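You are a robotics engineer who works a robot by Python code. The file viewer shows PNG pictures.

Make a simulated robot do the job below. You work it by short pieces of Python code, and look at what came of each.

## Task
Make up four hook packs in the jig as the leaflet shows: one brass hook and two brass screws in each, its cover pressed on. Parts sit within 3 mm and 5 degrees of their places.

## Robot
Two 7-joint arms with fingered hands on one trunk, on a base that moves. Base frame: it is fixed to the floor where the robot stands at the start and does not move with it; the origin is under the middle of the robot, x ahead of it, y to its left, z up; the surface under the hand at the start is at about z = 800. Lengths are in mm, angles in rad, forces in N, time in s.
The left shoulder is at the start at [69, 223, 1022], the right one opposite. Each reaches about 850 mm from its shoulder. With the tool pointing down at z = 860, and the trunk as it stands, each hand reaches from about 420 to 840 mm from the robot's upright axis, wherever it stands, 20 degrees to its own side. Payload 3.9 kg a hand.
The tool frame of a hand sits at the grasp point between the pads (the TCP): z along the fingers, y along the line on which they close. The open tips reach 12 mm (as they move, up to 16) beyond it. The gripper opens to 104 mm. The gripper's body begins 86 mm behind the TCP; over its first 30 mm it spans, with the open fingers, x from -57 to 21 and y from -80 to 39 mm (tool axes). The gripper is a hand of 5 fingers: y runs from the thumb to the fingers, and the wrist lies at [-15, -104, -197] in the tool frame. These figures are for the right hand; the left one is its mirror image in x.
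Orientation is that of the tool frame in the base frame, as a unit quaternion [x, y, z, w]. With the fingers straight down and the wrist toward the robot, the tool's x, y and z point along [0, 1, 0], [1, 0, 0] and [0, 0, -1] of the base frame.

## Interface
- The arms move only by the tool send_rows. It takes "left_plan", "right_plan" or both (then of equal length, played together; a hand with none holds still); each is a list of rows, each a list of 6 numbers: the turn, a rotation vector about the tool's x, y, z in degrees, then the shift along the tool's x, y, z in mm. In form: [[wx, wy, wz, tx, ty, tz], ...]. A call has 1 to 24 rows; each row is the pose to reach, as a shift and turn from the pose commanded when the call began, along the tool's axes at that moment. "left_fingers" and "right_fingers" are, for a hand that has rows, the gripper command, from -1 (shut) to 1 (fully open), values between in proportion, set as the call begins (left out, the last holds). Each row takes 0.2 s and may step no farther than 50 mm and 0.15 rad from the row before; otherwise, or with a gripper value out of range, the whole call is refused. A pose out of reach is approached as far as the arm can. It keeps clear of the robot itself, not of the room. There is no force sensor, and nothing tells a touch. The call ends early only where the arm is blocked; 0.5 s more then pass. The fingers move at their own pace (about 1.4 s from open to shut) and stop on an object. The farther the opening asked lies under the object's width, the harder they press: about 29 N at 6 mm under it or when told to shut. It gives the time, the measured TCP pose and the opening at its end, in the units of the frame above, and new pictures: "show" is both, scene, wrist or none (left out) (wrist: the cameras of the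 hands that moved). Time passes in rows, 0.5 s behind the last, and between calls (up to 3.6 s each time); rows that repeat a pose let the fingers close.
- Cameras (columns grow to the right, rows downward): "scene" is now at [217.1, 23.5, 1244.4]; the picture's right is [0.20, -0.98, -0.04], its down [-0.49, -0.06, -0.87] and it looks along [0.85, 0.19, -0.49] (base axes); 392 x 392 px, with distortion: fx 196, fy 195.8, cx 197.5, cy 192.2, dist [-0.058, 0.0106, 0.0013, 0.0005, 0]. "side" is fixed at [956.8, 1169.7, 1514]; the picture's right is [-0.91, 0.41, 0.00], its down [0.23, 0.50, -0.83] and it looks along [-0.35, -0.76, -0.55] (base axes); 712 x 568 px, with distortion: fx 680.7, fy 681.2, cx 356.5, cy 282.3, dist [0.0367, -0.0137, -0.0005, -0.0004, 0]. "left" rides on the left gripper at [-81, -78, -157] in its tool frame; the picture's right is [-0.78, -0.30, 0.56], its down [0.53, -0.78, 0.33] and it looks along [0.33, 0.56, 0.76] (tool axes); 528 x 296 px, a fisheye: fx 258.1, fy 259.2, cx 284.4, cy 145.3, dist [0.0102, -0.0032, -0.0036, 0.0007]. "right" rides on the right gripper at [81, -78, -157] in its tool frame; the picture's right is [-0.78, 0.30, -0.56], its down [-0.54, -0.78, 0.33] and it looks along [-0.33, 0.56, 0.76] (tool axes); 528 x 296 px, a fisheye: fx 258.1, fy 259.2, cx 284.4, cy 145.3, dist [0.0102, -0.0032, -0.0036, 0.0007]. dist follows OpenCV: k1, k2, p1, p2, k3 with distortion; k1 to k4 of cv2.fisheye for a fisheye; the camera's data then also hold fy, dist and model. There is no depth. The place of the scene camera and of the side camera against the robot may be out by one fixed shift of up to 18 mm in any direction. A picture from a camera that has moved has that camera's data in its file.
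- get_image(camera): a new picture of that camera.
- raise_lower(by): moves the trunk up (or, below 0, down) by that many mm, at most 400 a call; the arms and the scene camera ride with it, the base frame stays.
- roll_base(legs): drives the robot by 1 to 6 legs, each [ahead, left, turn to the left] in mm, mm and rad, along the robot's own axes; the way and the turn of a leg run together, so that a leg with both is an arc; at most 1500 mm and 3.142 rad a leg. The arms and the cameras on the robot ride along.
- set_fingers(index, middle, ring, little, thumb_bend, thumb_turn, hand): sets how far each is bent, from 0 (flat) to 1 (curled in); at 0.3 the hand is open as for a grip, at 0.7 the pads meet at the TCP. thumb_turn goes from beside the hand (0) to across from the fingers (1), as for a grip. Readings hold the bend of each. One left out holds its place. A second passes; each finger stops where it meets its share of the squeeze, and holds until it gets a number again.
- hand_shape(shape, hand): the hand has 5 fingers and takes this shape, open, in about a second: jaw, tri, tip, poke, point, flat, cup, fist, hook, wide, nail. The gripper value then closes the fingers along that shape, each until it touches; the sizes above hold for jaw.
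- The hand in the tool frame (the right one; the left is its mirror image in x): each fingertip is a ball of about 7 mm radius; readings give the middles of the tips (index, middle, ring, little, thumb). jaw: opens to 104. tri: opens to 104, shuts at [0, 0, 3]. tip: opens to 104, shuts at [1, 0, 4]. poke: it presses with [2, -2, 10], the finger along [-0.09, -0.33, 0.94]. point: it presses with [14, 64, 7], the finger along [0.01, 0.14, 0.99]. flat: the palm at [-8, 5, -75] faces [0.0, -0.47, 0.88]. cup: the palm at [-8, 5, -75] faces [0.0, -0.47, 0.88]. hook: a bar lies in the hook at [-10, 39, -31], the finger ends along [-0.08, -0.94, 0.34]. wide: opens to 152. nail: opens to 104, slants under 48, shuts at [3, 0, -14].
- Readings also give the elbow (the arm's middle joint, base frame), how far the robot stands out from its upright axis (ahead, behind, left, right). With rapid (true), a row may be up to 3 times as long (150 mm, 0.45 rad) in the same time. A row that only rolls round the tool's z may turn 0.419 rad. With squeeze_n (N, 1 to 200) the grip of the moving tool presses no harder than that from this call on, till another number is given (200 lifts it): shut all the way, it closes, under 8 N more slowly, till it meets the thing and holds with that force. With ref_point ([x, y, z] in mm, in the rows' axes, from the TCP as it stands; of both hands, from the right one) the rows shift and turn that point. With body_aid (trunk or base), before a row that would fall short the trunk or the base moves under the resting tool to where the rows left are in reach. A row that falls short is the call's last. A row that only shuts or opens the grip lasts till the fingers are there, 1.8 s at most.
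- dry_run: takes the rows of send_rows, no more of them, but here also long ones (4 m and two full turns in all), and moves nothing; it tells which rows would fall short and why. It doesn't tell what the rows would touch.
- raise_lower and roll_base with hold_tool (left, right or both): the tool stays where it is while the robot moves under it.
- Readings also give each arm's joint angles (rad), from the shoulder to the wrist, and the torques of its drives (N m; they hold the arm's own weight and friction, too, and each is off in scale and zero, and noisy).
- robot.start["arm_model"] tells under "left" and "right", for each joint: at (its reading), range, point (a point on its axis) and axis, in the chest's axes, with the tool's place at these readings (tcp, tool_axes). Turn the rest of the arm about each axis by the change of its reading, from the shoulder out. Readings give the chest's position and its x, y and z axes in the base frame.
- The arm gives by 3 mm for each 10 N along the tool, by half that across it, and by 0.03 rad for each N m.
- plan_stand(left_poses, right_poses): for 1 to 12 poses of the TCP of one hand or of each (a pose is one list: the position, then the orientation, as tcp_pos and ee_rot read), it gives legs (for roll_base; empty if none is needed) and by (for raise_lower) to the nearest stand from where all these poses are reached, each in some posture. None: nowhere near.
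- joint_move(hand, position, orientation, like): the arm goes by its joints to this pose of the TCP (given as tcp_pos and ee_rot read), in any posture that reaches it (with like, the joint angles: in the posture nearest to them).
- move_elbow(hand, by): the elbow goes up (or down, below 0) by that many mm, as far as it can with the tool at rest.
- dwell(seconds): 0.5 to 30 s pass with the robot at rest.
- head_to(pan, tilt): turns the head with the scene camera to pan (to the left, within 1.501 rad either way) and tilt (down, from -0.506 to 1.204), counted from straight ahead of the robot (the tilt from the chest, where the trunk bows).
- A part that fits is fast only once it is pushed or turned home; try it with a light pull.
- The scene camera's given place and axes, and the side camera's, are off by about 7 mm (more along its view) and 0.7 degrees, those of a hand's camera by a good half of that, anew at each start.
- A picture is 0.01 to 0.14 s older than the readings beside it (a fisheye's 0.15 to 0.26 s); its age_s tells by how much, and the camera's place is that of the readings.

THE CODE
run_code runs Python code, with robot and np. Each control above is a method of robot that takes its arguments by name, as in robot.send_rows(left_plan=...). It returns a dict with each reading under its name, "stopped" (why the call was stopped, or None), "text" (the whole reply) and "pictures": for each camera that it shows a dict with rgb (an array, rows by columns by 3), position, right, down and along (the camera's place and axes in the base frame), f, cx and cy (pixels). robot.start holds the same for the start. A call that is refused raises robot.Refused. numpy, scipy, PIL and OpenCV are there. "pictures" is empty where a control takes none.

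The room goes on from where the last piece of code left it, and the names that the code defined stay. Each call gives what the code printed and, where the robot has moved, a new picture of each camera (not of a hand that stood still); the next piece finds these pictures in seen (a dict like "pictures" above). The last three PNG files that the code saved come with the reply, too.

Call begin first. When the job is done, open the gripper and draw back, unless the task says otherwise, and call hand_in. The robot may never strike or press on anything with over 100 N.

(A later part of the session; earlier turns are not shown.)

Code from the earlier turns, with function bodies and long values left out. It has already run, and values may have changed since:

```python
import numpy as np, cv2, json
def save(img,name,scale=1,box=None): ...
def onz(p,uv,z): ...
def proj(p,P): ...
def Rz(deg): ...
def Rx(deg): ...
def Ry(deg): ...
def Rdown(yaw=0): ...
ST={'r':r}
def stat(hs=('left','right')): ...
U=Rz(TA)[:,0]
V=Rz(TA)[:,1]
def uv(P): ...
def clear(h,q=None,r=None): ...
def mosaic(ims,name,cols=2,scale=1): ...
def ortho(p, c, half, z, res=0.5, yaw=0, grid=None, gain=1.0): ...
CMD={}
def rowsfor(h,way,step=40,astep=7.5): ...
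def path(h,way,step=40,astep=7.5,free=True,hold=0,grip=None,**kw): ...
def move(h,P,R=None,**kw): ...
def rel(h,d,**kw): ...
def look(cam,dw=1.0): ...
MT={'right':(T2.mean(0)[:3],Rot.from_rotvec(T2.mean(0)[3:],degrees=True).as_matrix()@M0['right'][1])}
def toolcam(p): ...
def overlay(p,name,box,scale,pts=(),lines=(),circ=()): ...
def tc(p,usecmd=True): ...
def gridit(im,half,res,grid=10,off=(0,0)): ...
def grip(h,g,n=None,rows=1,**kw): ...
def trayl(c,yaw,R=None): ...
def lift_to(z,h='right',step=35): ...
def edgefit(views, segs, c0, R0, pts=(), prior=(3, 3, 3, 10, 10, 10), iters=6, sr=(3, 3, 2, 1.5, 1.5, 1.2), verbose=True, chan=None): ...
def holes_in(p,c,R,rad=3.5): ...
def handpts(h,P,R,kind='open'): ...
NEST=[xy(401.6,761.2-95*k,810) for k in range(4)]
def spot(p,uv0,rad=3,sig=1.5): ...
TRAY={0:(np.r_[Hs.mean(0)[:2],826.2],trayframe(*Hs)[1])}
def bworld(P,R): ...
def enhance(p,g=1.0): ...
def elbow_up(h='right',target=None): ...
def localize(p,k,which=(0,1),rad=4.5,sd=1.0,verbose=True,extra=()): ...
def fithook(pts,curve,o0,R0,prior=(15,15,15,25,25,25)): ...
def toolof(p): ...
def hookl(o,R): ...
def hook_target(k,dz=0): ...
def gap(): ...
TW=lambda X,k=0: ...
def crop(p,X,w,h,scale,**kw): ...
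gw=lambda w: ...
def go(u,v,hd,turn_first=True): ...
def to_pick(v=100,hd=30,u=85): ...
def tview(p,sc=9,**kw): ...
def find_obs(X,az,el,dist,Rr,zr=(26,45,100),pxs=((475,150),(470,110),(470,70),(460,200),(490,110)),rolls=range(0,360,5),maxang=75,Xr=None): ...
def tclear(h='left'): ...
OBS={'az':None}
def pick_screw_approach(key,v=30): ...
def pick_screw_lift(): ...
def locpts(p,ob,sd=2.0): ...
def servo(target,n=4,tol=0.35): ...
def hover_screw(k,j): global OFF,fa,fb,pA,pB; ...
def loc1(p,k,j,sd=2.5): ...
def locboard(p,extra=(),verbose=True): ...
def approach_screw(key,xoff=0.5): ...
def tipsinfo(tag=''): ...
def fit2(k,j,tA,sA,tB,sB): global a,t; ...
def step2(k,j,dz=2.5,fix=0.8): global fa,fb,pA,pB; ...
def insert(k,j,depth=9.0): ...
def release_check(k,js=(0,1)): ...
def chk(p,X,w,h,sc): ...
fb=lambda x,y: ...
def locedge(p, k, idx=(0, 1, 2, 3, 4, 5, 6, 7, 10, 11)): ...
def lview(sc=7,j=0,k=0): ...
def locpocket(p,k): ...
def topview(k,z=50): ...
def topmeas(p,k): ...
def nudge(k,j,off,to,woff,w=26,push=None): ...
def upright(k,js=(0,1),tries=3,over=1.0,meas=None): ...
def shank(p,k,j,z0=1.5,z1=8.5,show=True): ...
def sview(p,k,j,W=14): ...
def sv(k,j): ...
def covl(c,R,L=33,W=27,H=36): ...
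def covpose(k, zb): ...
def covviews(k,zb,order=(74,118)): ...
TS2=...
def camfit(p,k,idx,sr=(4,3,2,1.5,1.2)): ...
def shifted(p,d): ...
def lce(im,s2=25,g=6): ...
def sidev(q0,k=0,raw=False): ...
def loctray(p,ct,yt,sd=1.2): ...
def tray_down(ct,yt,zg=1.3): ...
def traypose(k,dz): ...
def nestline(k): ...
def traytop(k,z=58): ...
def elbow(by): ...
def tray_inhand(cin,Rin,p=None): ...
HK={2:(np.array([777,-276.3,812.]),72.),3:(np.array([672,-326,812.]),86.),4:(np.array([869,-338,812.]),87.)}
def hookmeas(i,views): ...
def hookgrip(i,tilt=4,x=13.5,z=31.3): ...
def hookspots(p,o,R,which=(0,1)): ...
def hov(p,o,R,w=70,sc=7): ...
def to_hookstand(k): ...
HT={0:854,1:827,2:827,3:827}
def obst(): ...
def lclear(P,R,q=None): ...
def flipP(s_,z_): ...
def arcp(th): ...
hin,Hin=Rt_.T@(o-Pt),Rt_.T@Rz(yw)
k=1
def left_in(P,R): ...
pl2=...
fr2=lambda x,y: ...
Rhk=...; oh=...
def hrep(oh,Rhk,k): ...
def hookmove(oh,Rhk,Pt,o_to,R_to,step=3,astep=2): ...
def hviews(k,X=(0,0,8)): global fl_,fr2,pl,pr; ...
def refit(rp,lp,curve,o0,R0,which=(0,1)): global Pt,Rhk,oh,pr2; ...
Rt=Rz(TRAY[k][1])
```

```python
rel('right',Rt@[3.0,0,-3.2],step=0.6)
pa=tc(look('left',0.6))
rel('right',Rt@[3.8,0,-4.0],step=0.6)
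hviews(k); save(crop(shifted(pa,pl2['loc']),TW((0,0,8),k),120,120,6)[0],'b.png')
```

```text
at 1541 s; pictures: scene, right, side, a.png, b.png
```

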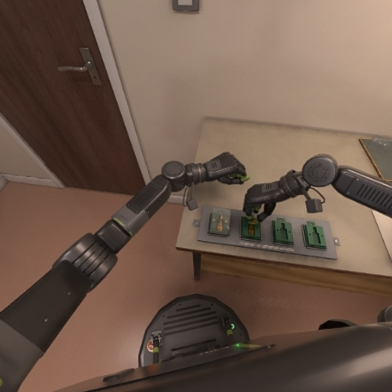

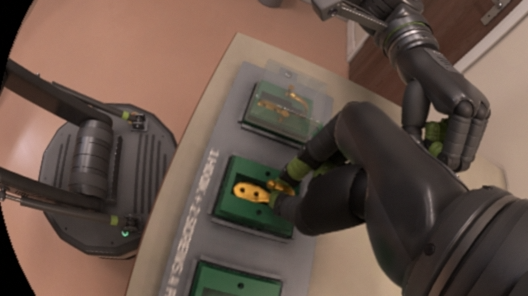

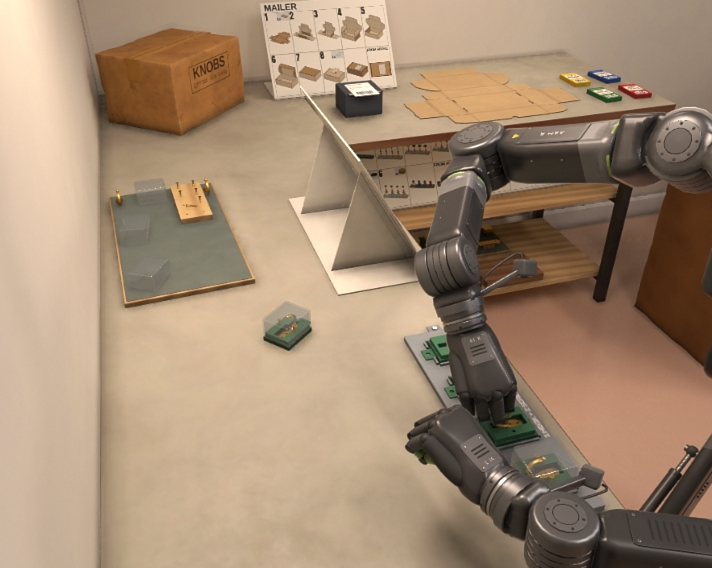

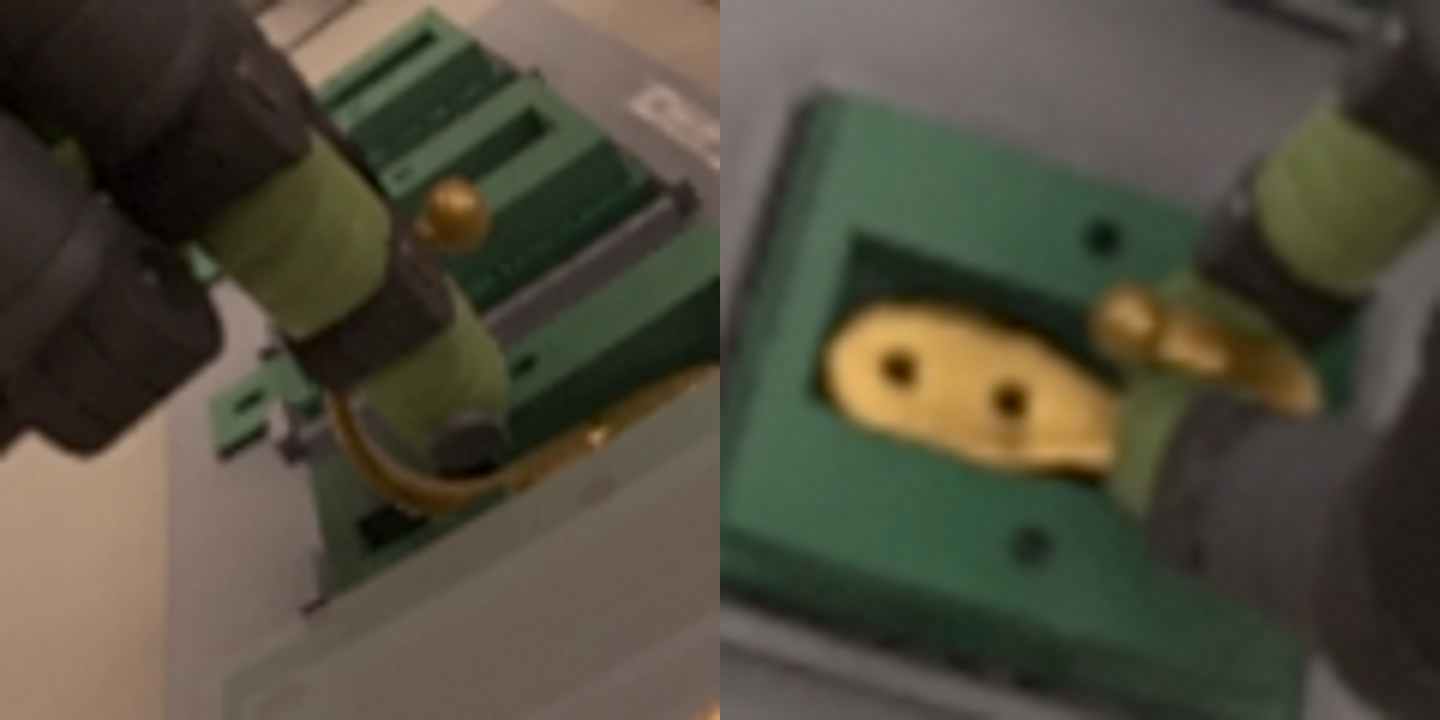

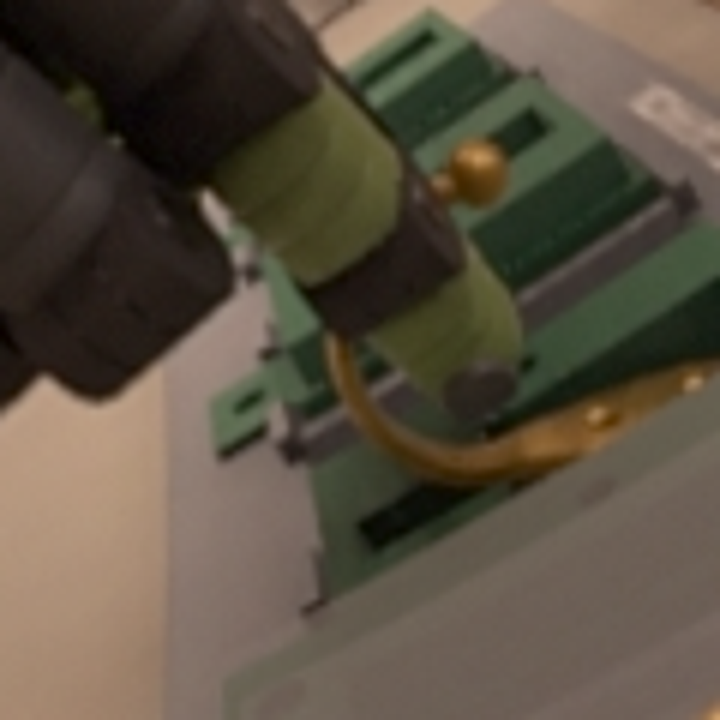

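```python
grip('right',gw(32),n=3); pa=tc(look('left',0.7))
rel('right',[0,0,50],step=6); pb=tc(look('left',0.7))
ln=hookl(*hook_target(k))
ims=[crop(shifted(p,pl2['loc']),TW((0,0,8),k),120,120,5,lines=ln[0][2:],pts=ln[1])[0] for p in (pa,pb)]
mosaic(ims,'a.png',2)
Pl,Rl=CMD['left']; path('left',[(Pl+V*50+U*15+[0,0,25],None),(Pl+V*100+U*30+[0,0,120],None)]); OBS['az']=None
def hooktop(k,z=60):
    c,yaw=TRAY[k]; R=Rdown(yaw); P=c+[0,0,z+165.6]-R@MT['right'][0]
    if CMD['right'][0][2]<c[2]+z-2: rel('right',[0,0,c[2]+z-CMD['right'][0][2]],step=10)
    move('right',P,R,step=25); q=tc(look('right',0.9))
    c1,R1=edgefit([(q,[0,1,2,3])],TS2,c,Rz(yaw),pts=holes_in(q,c,Rz(yaw),4.5),prior=(2,2,0.1,0.05,0.05,0.7),verbose=False); print('tray seen at',Rz(yaw).T@(c1-c),np.degrees(np.arctan2(R1[1,0],R1[0,0]))-yaw)
    q=shifted(q,c-c1); q['loc']=c-c1; o_t,R_t=hook_target(k); H=[]
    for X in ((0,0,2.8),(-12.1,0,2.8)):
        u_,cst=spot(q,proj(q,o_t+R_t@X)[0],4,1.0); H.append(R_t.T@(np.ravel(onz(q,u_,o_t[2]+2.8))-o_t))
    print('holes',np.round(H,2).tolist(),'yaw',np.degrees(np.arctan2(*(H[0]-H[1])[1::-1])))
    return q,gridit(ortho(enhance(q),c,(36,30),c[2]+4,0.1,yaw),(36,30),0.1,5)
q,im=hooktop(k); save(im,'b.png')
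```

```text
tray seen at [-0.41 -0.    0.05] 0.11681646893698527
holes [[0.29, -1.3, 2.8], [-11.62, -1.22, 2.8]] yaw -0.3447834988039367
at 1551 s; pictures: scene, right, left, side, a.png, b.png
```

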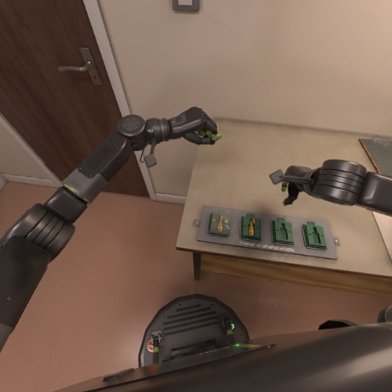

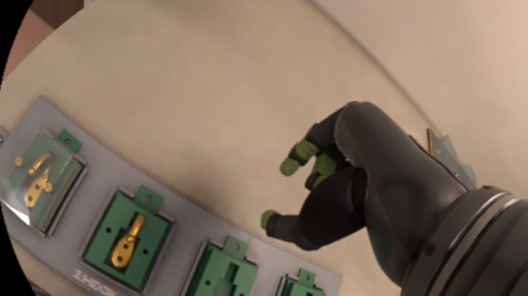

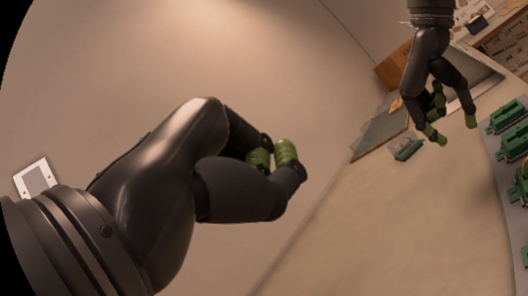

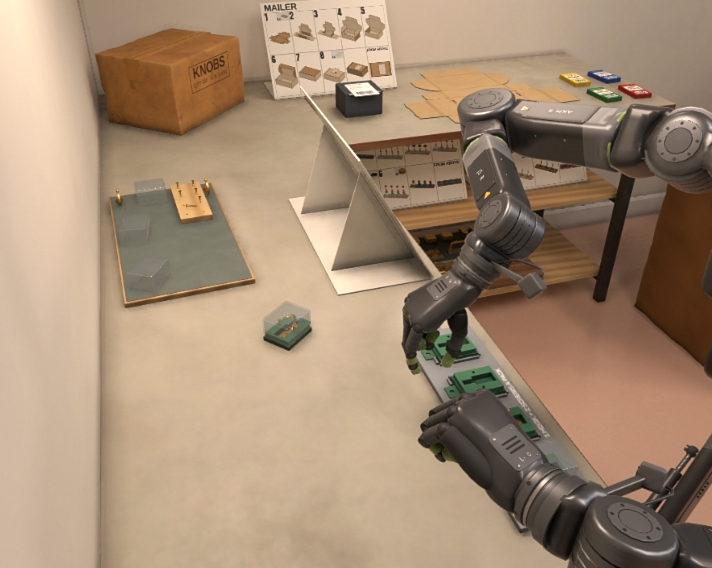

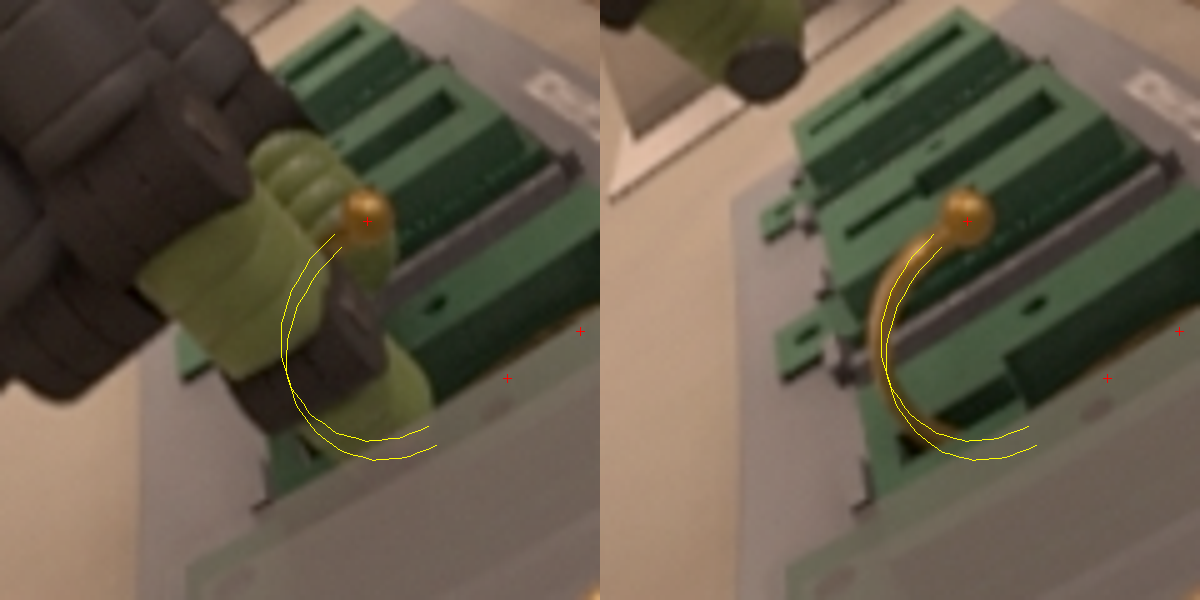

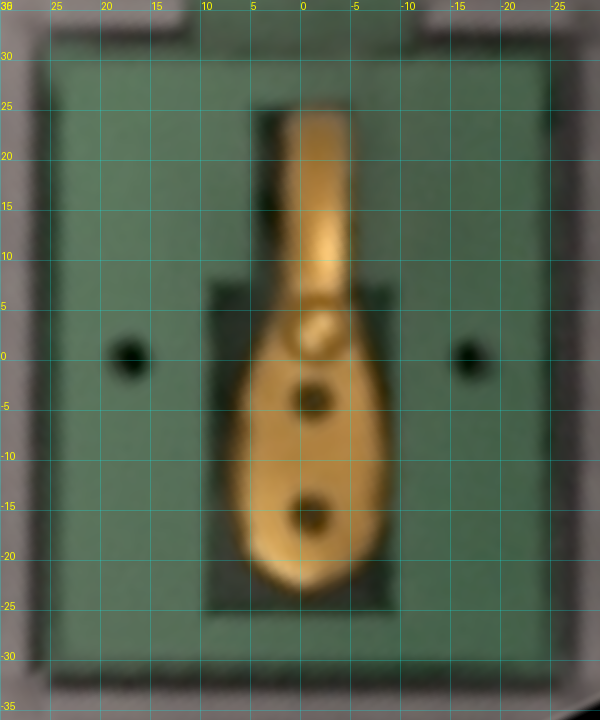

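```python
HT[1]=854
to_pick(-10)
grip('right',gw(15),n=4)
move('right',[700,-290,1060],Rdown(-5)); elbow_up(); print(clear('right'))
def hookgrip(i,tilt=0,x=13.0,zc=28.9):
    o,yw=HK[i]; R=Rdown(yw-90)@Rx(-tilt)
    if (R@[0,0,-1])@(Rdown(yw-90)[:,1])>0: R=Rdown(yw-90)@Rx(tilt)
    return o+Rz(yw)@[x,0,zc]-R@[0.6,-0.5,3.5],R
T,Rg=hookgrip(3); o,yw=HK[3]
path('right',[(T+[25,-25,90],Rg),(T+[25,-25,35],None)],step=25); print(clear('right'))
p=tc(look('right',0.8)); 
for X,q in hookspots(p,o,Rz(yw)): print(X,onz(p,q,814.8))
mosaic([hov(p,o,Rz(yw))[0],crop(p,o+[0,0,12],70,70,7)[0]],'a.png',2)
```

```text
[305. 248. 229.]
[298. 183. 186.]
[0.  0.  2.8] [[ 671.51 -325.28  814.8 ]]
[-12.1   0.    2.8] [[ 670.31 -337.03  814.8 ]]
at 1579 s; pictures: scene, right, left, side, a.png
```

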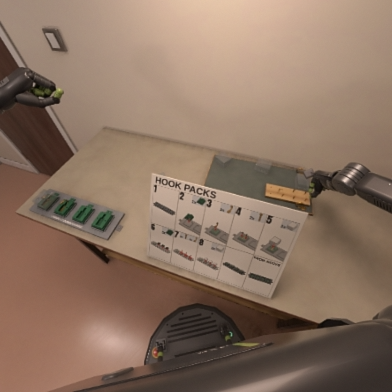

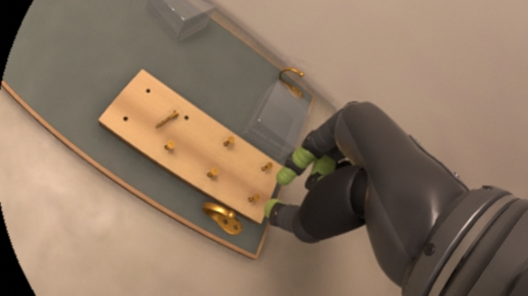

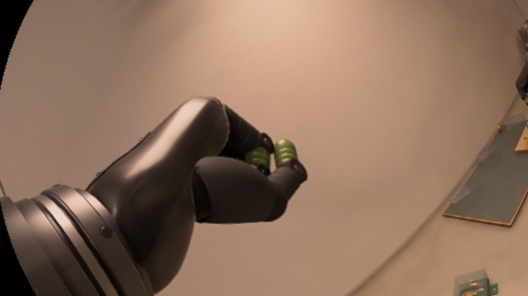

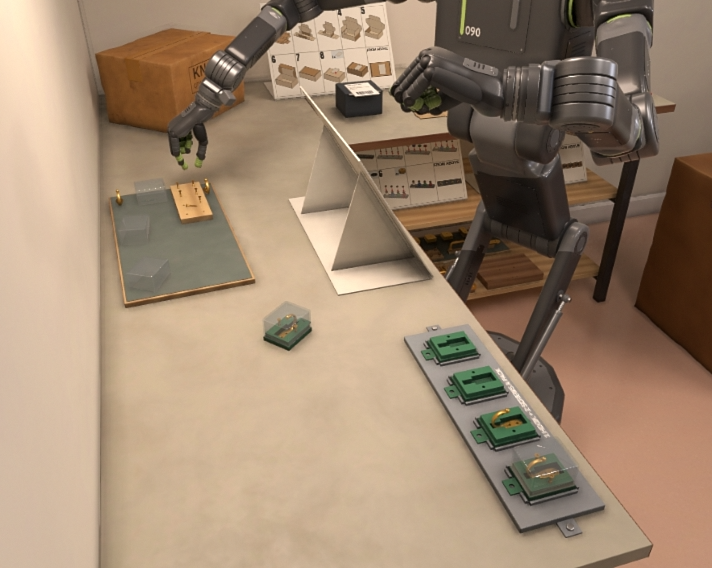

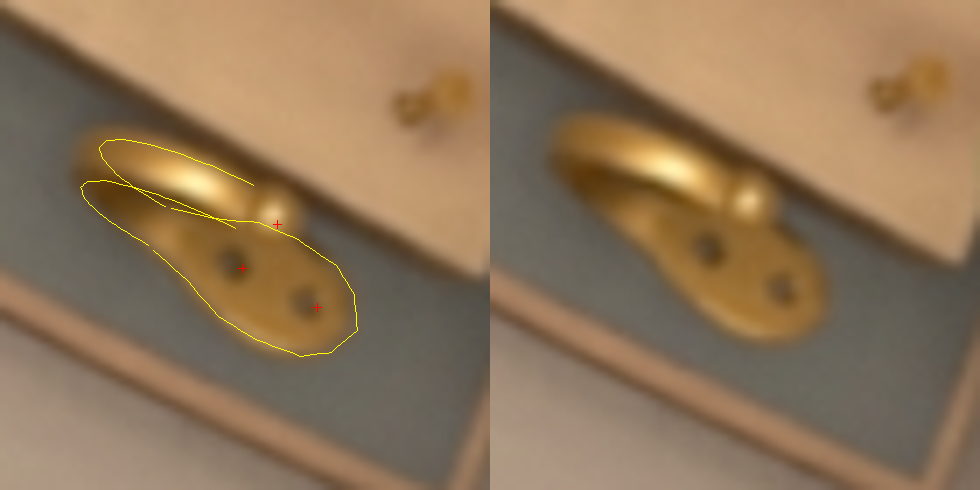

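```python
HK[3]=(np.array([671.4,-325.2,812.]),85.5)
def hook_pick(i,tilt=0,n=4):
    global hin,Hin
    T,Rg=hookgrip(i,tilt); o,yw=HK[i]
    path('right',[(T+[0,0,35],Rg),(T+[0,0,20],None)],step=12)
    p=tc(look('right',0.8)); e=toolof(p)[0]-(T+[0,0,20]); print('e',e,clear('right'))
    ims=[hov(p,o,Rz(yw),60,6)[0]]
    rel('right',np.array([0,0,-20])-e*0.7,step=5)
    p0=tc(look('right',0.8)); Pt,Rt_=toolof(p0); print('err',Pt-T)
    hin,Hin=Rt_.T@(o-Pt),Rt_.T@Rz(yw)
    ims+=[hov(toolcam(p0),hin,Hin,60,6)[0]]
    return ims
def hook_close(ims,n=4):
    grip('right',gw(1.0),n=n); tipsinfo(); ims.append(hov(toolcam(look('right',0.7)),hin,Hin,60,6)[0]); tipsinfo()
    rel('right',[0,0,5],step=1); ims.append(hov(toolcam(look('right',0.7)),hin,Hin,60,6)[0]); tipsinfo()
    rel('right',[0,0,9],step=1.5); ims.append(hov(toolcam(look('right',0.7)),hin,Hin,60,6)[0]); tipsinfo()
    ims.append(hov(toolcam(look('right',5)),hin,Hin,60,6)[0]); tipsinfo()
    mosaic(ims,'a.png',3)
ims=hook_pick(3); hook_close(ims)
```

```text
e [-0.16  0.31  0.22] [296. 147. 148.]
err [-0.29 -0.61 -0.13]
 1584.6 w 0.0 idx [2.4 4.1 3.5] th [ 0.  -8.9  2.9] d 13.2
 1585.3 w 0.0 idx [2.4 4.1 3.5] th [ 0.  -8.9  2.9] d 13.2
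 1587.3 w 0.0 idx [2.4 4.1 3.5] th [ 0.  -8.9  2.9] d 13.2
 1589.4 w 0.0 idx [1.8 5.2 4.7] th [ 0.6 -8.8  3.5] d 14.1
 1594.4 w 0.0 idx [1.8 5.2 4.7] th [ 0.7 -9.2  3.4] d 14.5
at 1594 s; pictures: scene, right, side, a.png
```

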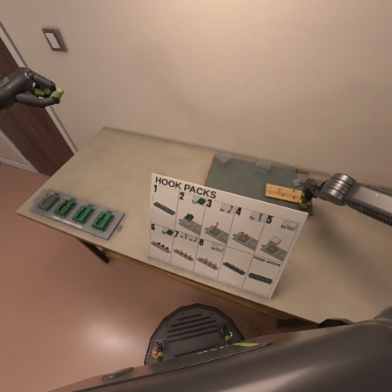

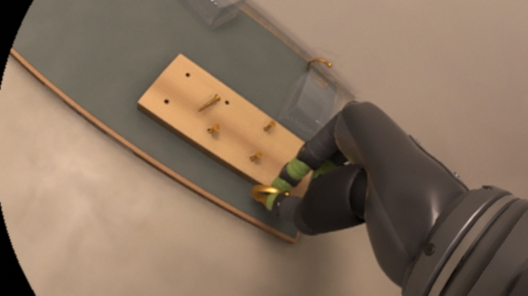

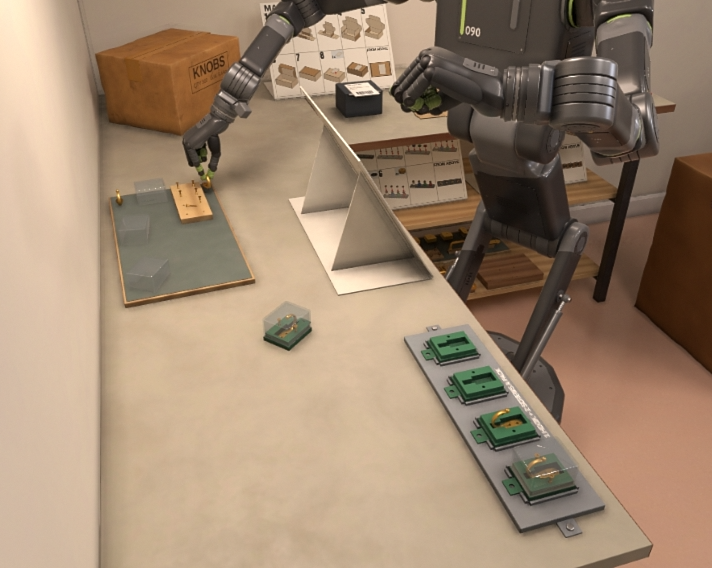

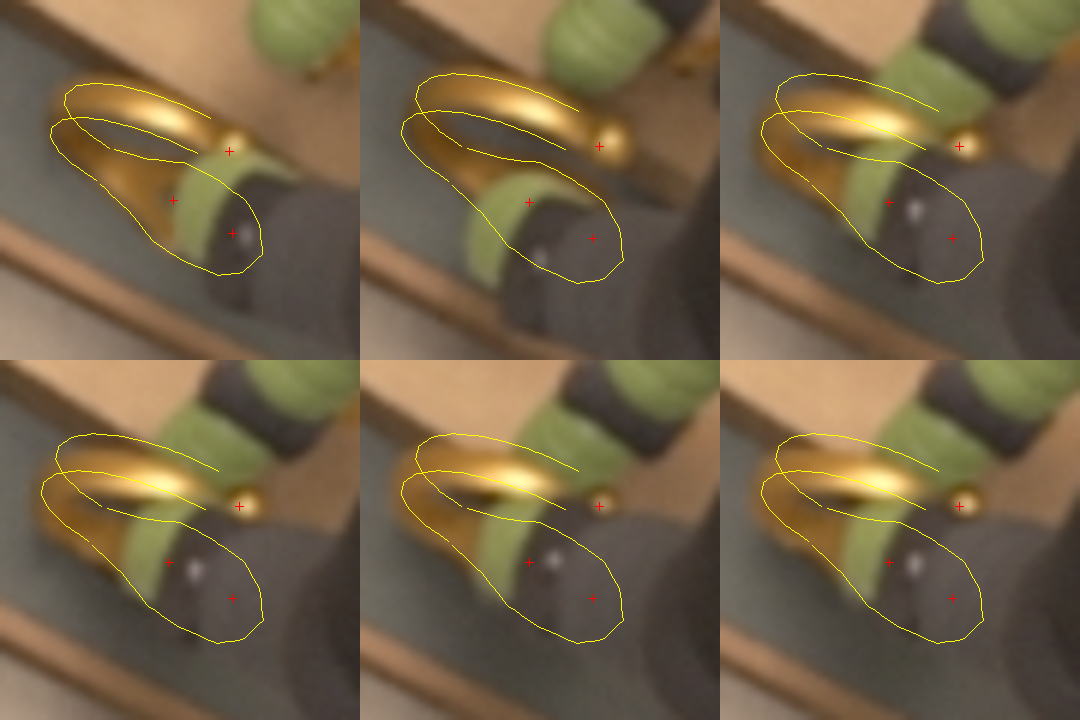

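```python
ims=[]
ims.append(hov(toolcam(look('right',10)),hin,Hin,50,9)[0]); tipsinfo()
for i in range(2): path('right',[(CMD['right'][0]+[-15,0,10],None),(CMD['right'][0],None)],step=20,free=False)
ims.append(hov(toolcam(look('right',1)),hin,Hin,50,9)[0]); tipsinfo()
ims.append(hov(toolcam(look('right',12)),hin,Hin,50,9)[0]); tipsinfo()
mosaic(ims,'a.png',3)
sp=look('side',0); save(overlay(sp,None,(175,145,235,205),9),'b.png')
```

```text
1604.4 w 0.0 idx [1.8 5.2 4.7] th [ 0.7 -9.2  3.4] d 14.5
 1607.5 w 0.0 idx [1.8 5.2 4.7] th [ 0.7 -8.8  3. ] d 14.1
 1619.5 w 0.0 idx [1.8 5.2 4.7] th [ 0.7 -8.8  3. ] d 14.1
at 1619 s; pictures: scene, side, a.png, b.png
```

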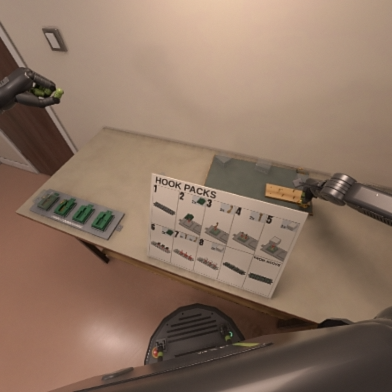

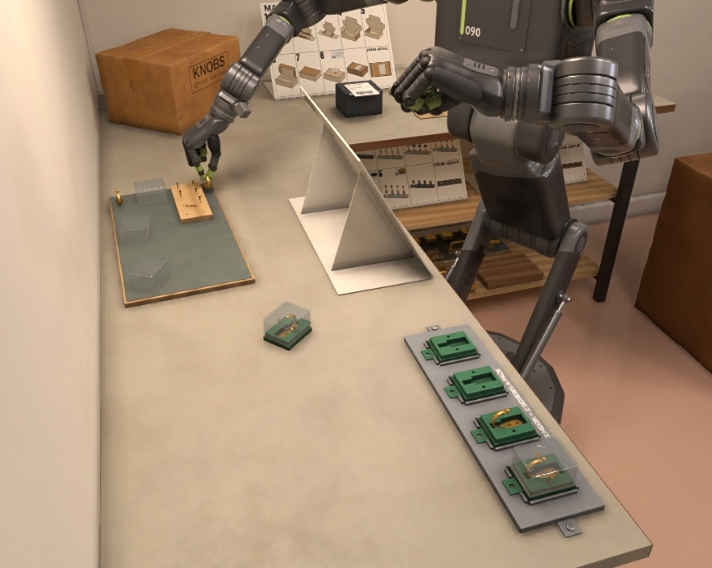

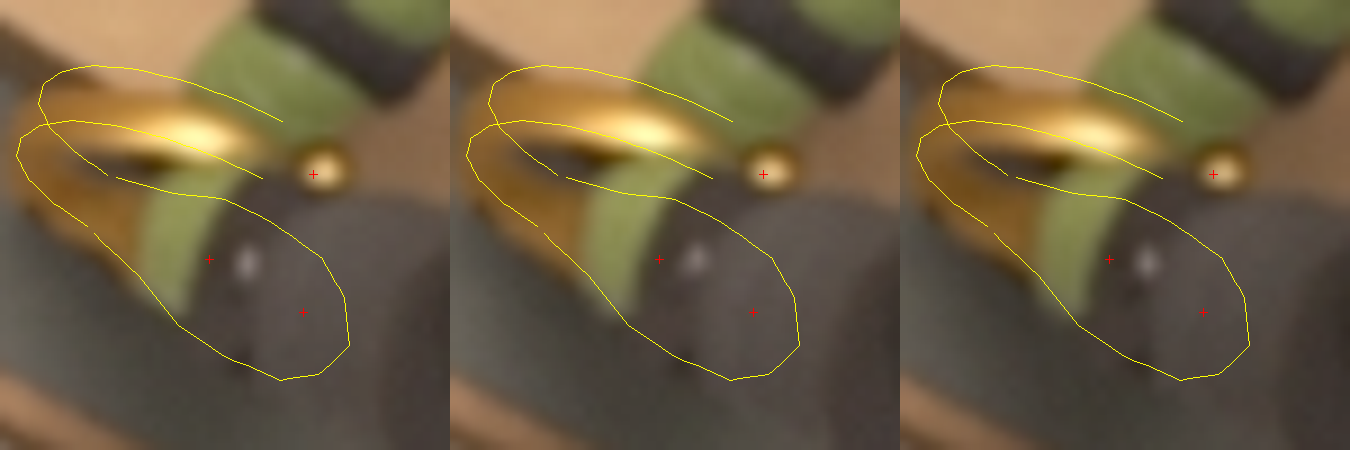

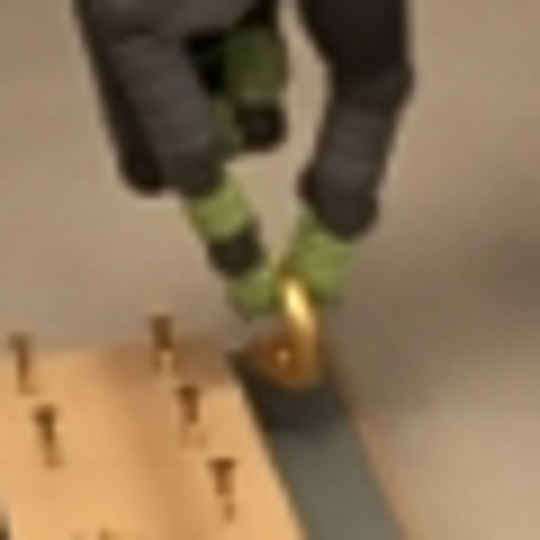

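```python
def to_hookstand(k):
    ims=[]
    if CMD['right'][0][2]<930: lift_to(930,step=12)
    P,R=CMD['right']; Pc,Rc=bworld([590,-160,1130],Rdown(-35)); Pm=P-U*max(0,P@U-780); Pm[2]=1090
    path('right',[(Pm,R),(Pc,Rc)],step=22,astep=4); ims.append(tview(look('right',0.5),6))
    nv=uv(NEST[k])[1]
    go(50,nv+430,30); ims.append(tview(look('right',0),6)); go(60,nv+430,-42); ims.append(tview(look('right',0),6))
    return ims
ims=to_hookstand(3); tipsinfo(); mosaic(ims,'b.png',3)
k=3; c,yaw=TRAY[k]; Rh=Rdown(yaw-90)
o_t,R_t=hook_target(k)
Ph=o_t+Rz(yaw)@[13,0,32+24]
path('right',[(Ph+[0,0,120],Rh),(Ph,None)],step=18,astep=4); stat(); tipsinfo()
ob=find_obs(TW((0,0,12),k),84,24,170,Rh,zr=(26,45,85)); print(round(ob[0]),ob[1],ob[3],ob[4],ob[5],lclear(ob[1],ob[2],ob[5]))
```

```text
1639.2 w 0.0 idx [2.3 5.  4.1] th [ 1.5 -9.   2. ] d 14.2
left [ 767.6  564.1 1229.8] ypr [-109.6   -50.88    2.07] w 0.0 elb [629.3, 941.7, 1144.1] q [1.07, 0.48, -0.161, 1.014, 1.766, -1.25, -1.052]
right [462.9 429.  873.4] ypr [-97.    -0.09   0.35] w 0.0 elb [154.6, 509.6, 1088.2] q [0.958, 0.197, -1.243, 1.276, 0.314, -1.71, 1.796]
base [170.3, 896.6, -0.839] chest [153.1, 918.9, 1267.4] pitch 0.2 trunk [-384.0, 8.0] t 1643.0
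 1643.0 w 0.0 idx [2.3 5.  4.1] th [ 1.5 -9.   2. ] d 14.2
29 [587.5  420.59 857.13] (475, 150) 300 [ 0.49 -0.17  0.01  0.83  1.75 -0.52 -1.84] 14.164065626861088
at 1643 s; pictures: scene, right, left, side, b.png
```

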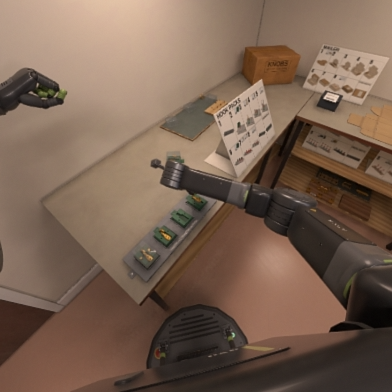

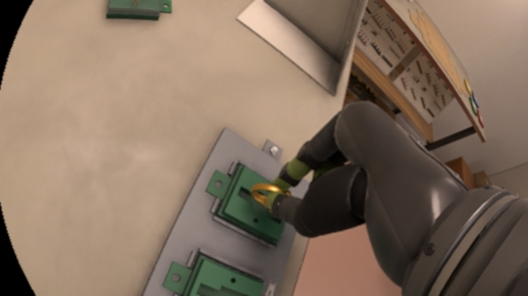

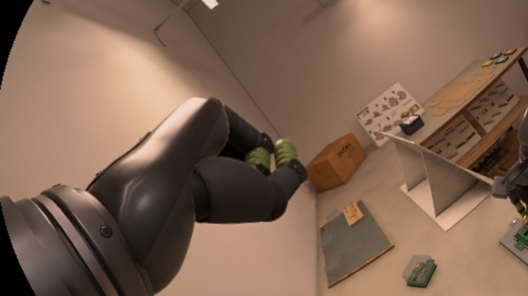

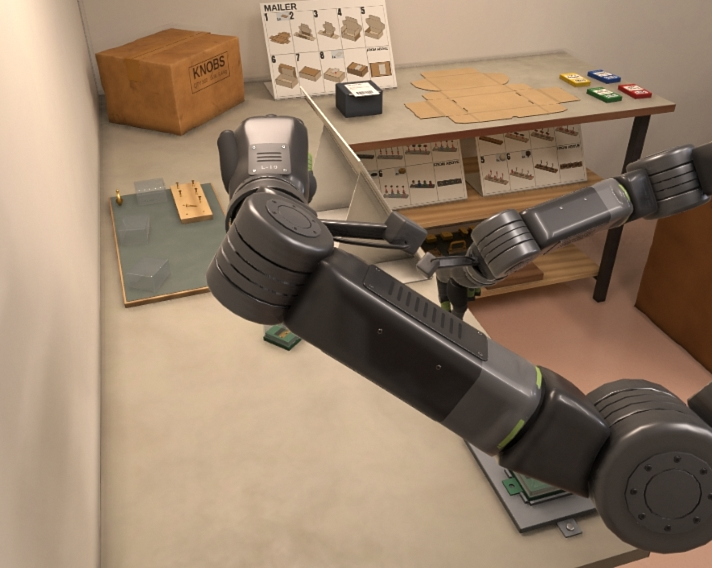

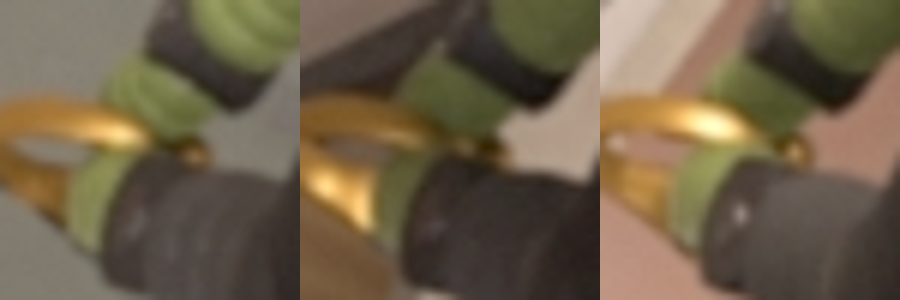

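```python
def lgap(P,R):
    W,rw=handpts('left',P,R,'fist'); W2,r2=handpts('right',*CMD['right']); return (np.linalg.norm(W[:,None]-W2[None],axis=2)-rw[:,None]-r2[None]).min()
def lpath(way):
    ps=rowsfor('left',way,15,4); g_=min(lgap(*q) for q in ps); l_=min(lclear(*q) for q in ps); z_=min((handpts('left',*q,'fist')[0][:,2]-handpts('left',*q,'fist')[1]).min() for q in ps)-800
    print('path gap %.0f lclear %.0f table %.0f'%(g_,l_,z_)); assert g_>15 and l_>10 and z_>15
    path('left',way); print('gap %.0f'%gap(),'tclear',tclear(),'lclear %.0f'%lclear(*CMD['left'],ST['r']['left_joint angles']))
def left_in(P,R,du=90,dv=70): lpath([(P+V*dv+U*du+[0,0,110],R),(P+V*30+U*25+[0,0,20],R),(P,R)])
def left_out(du=90,dv=70):
    P,R=CMD['left']; lpath([(P+V*30+U*25+[0,0,20],R),(P+V*dv+U*du+[0,0,130],R)]); OBS['az']=None
ob=find_obs(TW((0,0,12),k),82,26,170,Rh,zr=(26,45,70)); print(round(ob[0]),ob[1],ob[3],ob[4],ob[5],lclear(ob[1],ob[2],ob[5]))
left_in(ob[1],ob[2])
pl=tc(look('left',0.9)); pr=tc(look('right',0))
A,fl_=crop(pl,TW((0,0,14),k),120,120,6); B,fr_=crop(pr,TW((0,0,14),k),90,90,8); fr2=lambda x,y:fr_(x-720,y)
mosaic([A,B],'a.png',2)
```

```text
28 [604.01 425.93 859.42] (490, 110) 285 [ 0.48 -0.08 -0.19  0.95  1.58 -0.35 -1.62] 33.94733343787243
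path gap 51 lclear 39 table 43
gap 56 tclear 133 lclear 33
at 1647 s; pictures: scene, left, side, a.png
```

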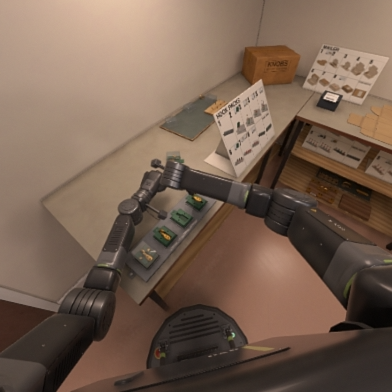

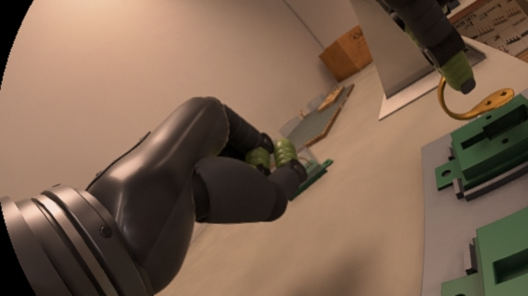

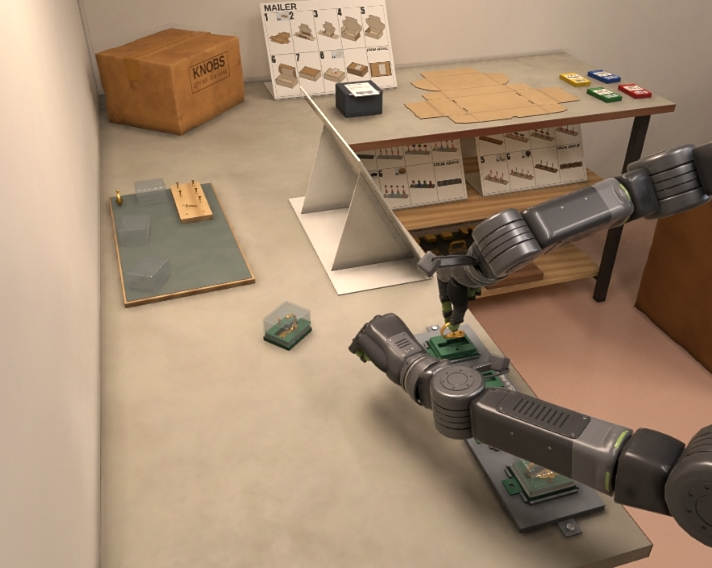

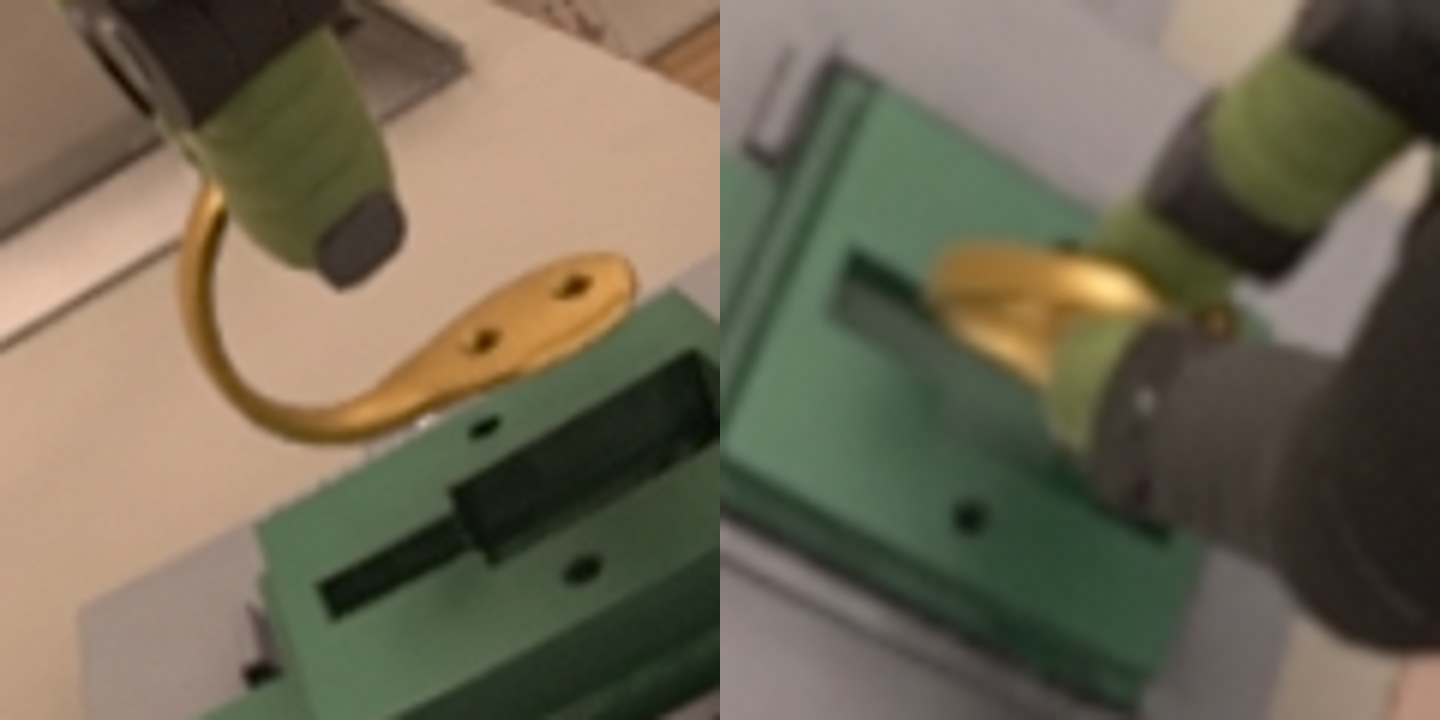

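```python
pr2=localize(pr,k,which=(0,),sd=1.2,extra=[(TW((26,4.8,0),k),fr2(828,316)),(TW((26,-4.8,0),k),fr2(853,247))])
pl2=localize(pl,k,which=(0,1),sd=1.5)
o0=CMD['right'][0]+Rz(yaw)@[-12,0,-31]
oh,Rhk=fithook([(pr2,(7.4,0,31.1),fr2(1210,325)),(pl2,(0,0,2.8),fl_(481,341)),(pl2,(-12.1,0,2.8),fl_(572,286))],
  [(pl2,[fl_(*q) for q in ((208,215),(196,270),(205,335),(238,395),(285,424),(330,426),(380,408))]),(pr2,[fr2(*q) for q in ((1140,300),(1090,281),(1030,268),(978,268),(975,325),(1020,355))])],o0,Rz(yaw))
hrep(oh,Rhk,k); Pt=toolof(pr2)[0]; print('tcp',Rz(yaw).T@(Pt-c))
mosaic([crop(q,TW((0,0,14),k),w,w,sc,lines=hookl(oh,Rhk)[0]+trayl(c,yaw)[0][:2],pts=hookl(oh,Rhk)[1])[0] for q,w,sc in ((pl2,120,6),(pr2,90,8))],'a.png',2)
```

```text
loc right 3 [-0.81 -1.53 -0.7 ] [-0.37  0.24  0.39  0.01 -0.   -0.26]
loc left 2 [-1.39  0.27  1.84] [-0.24  0.2   0.28 -0.27]
fit [ 2.45  0.35 -0.82 -1.76 -4.8   8.68] sd [0.23 0.57 0.26 1.04 0.7  1.27] res [-0.2 -0.3 -0.  -0.4  0.8  0.4  0.1  0.7  1.1  0.2  0.5  0.   0.9  0.7  0.4  0.9  0.7  0.2  1.8]
hook-target [ 3.71  0.96 24.28] rot xyz [-1.17 -4.98  8.68]
heel [-20.49  -2.06  13.59] back [26.43  5.52 30.68] cbot [13.88  3.23 16.55] top [ 8.2   3.2  47.17] 
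tcp [ 9.22  1.35 50.2 ]
at 1647 s; pictures: a.png
```

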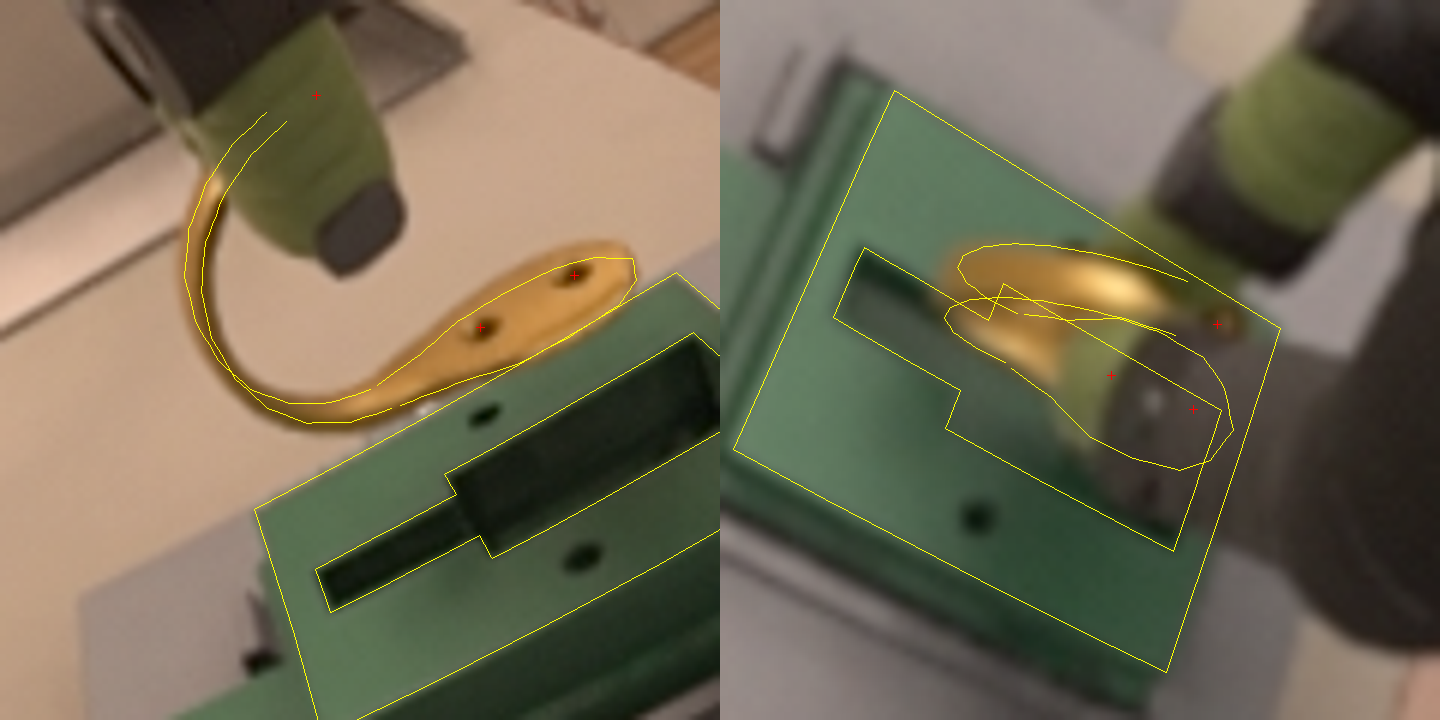

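```python
R_to=R_t@Ry(-2.5); o_to=o_t+R_t@[0,0,12.5]
hookmove(oh,Rhk,Pt,o_to,R_to); print(gap()); stat(('right',))
hviews(k)
```

```text
35.25060136580609
right [460.6 425.3 862. ] ypr [-105.67    1.18   -2.36] w 0.0 elb [177.1, 522.3, 1088.4] q [0.965, 0.113, -1.206, 1.107, 0.328, -1.752, 1.843]
base [170.3, 896.6, -0.839] chest [150.7, 918.0, 1268.8] pitch 0.1 trunk [-384.0, 8.0] t 1649.0
at 1650 s; pictures: scene, right, side, a.png
```

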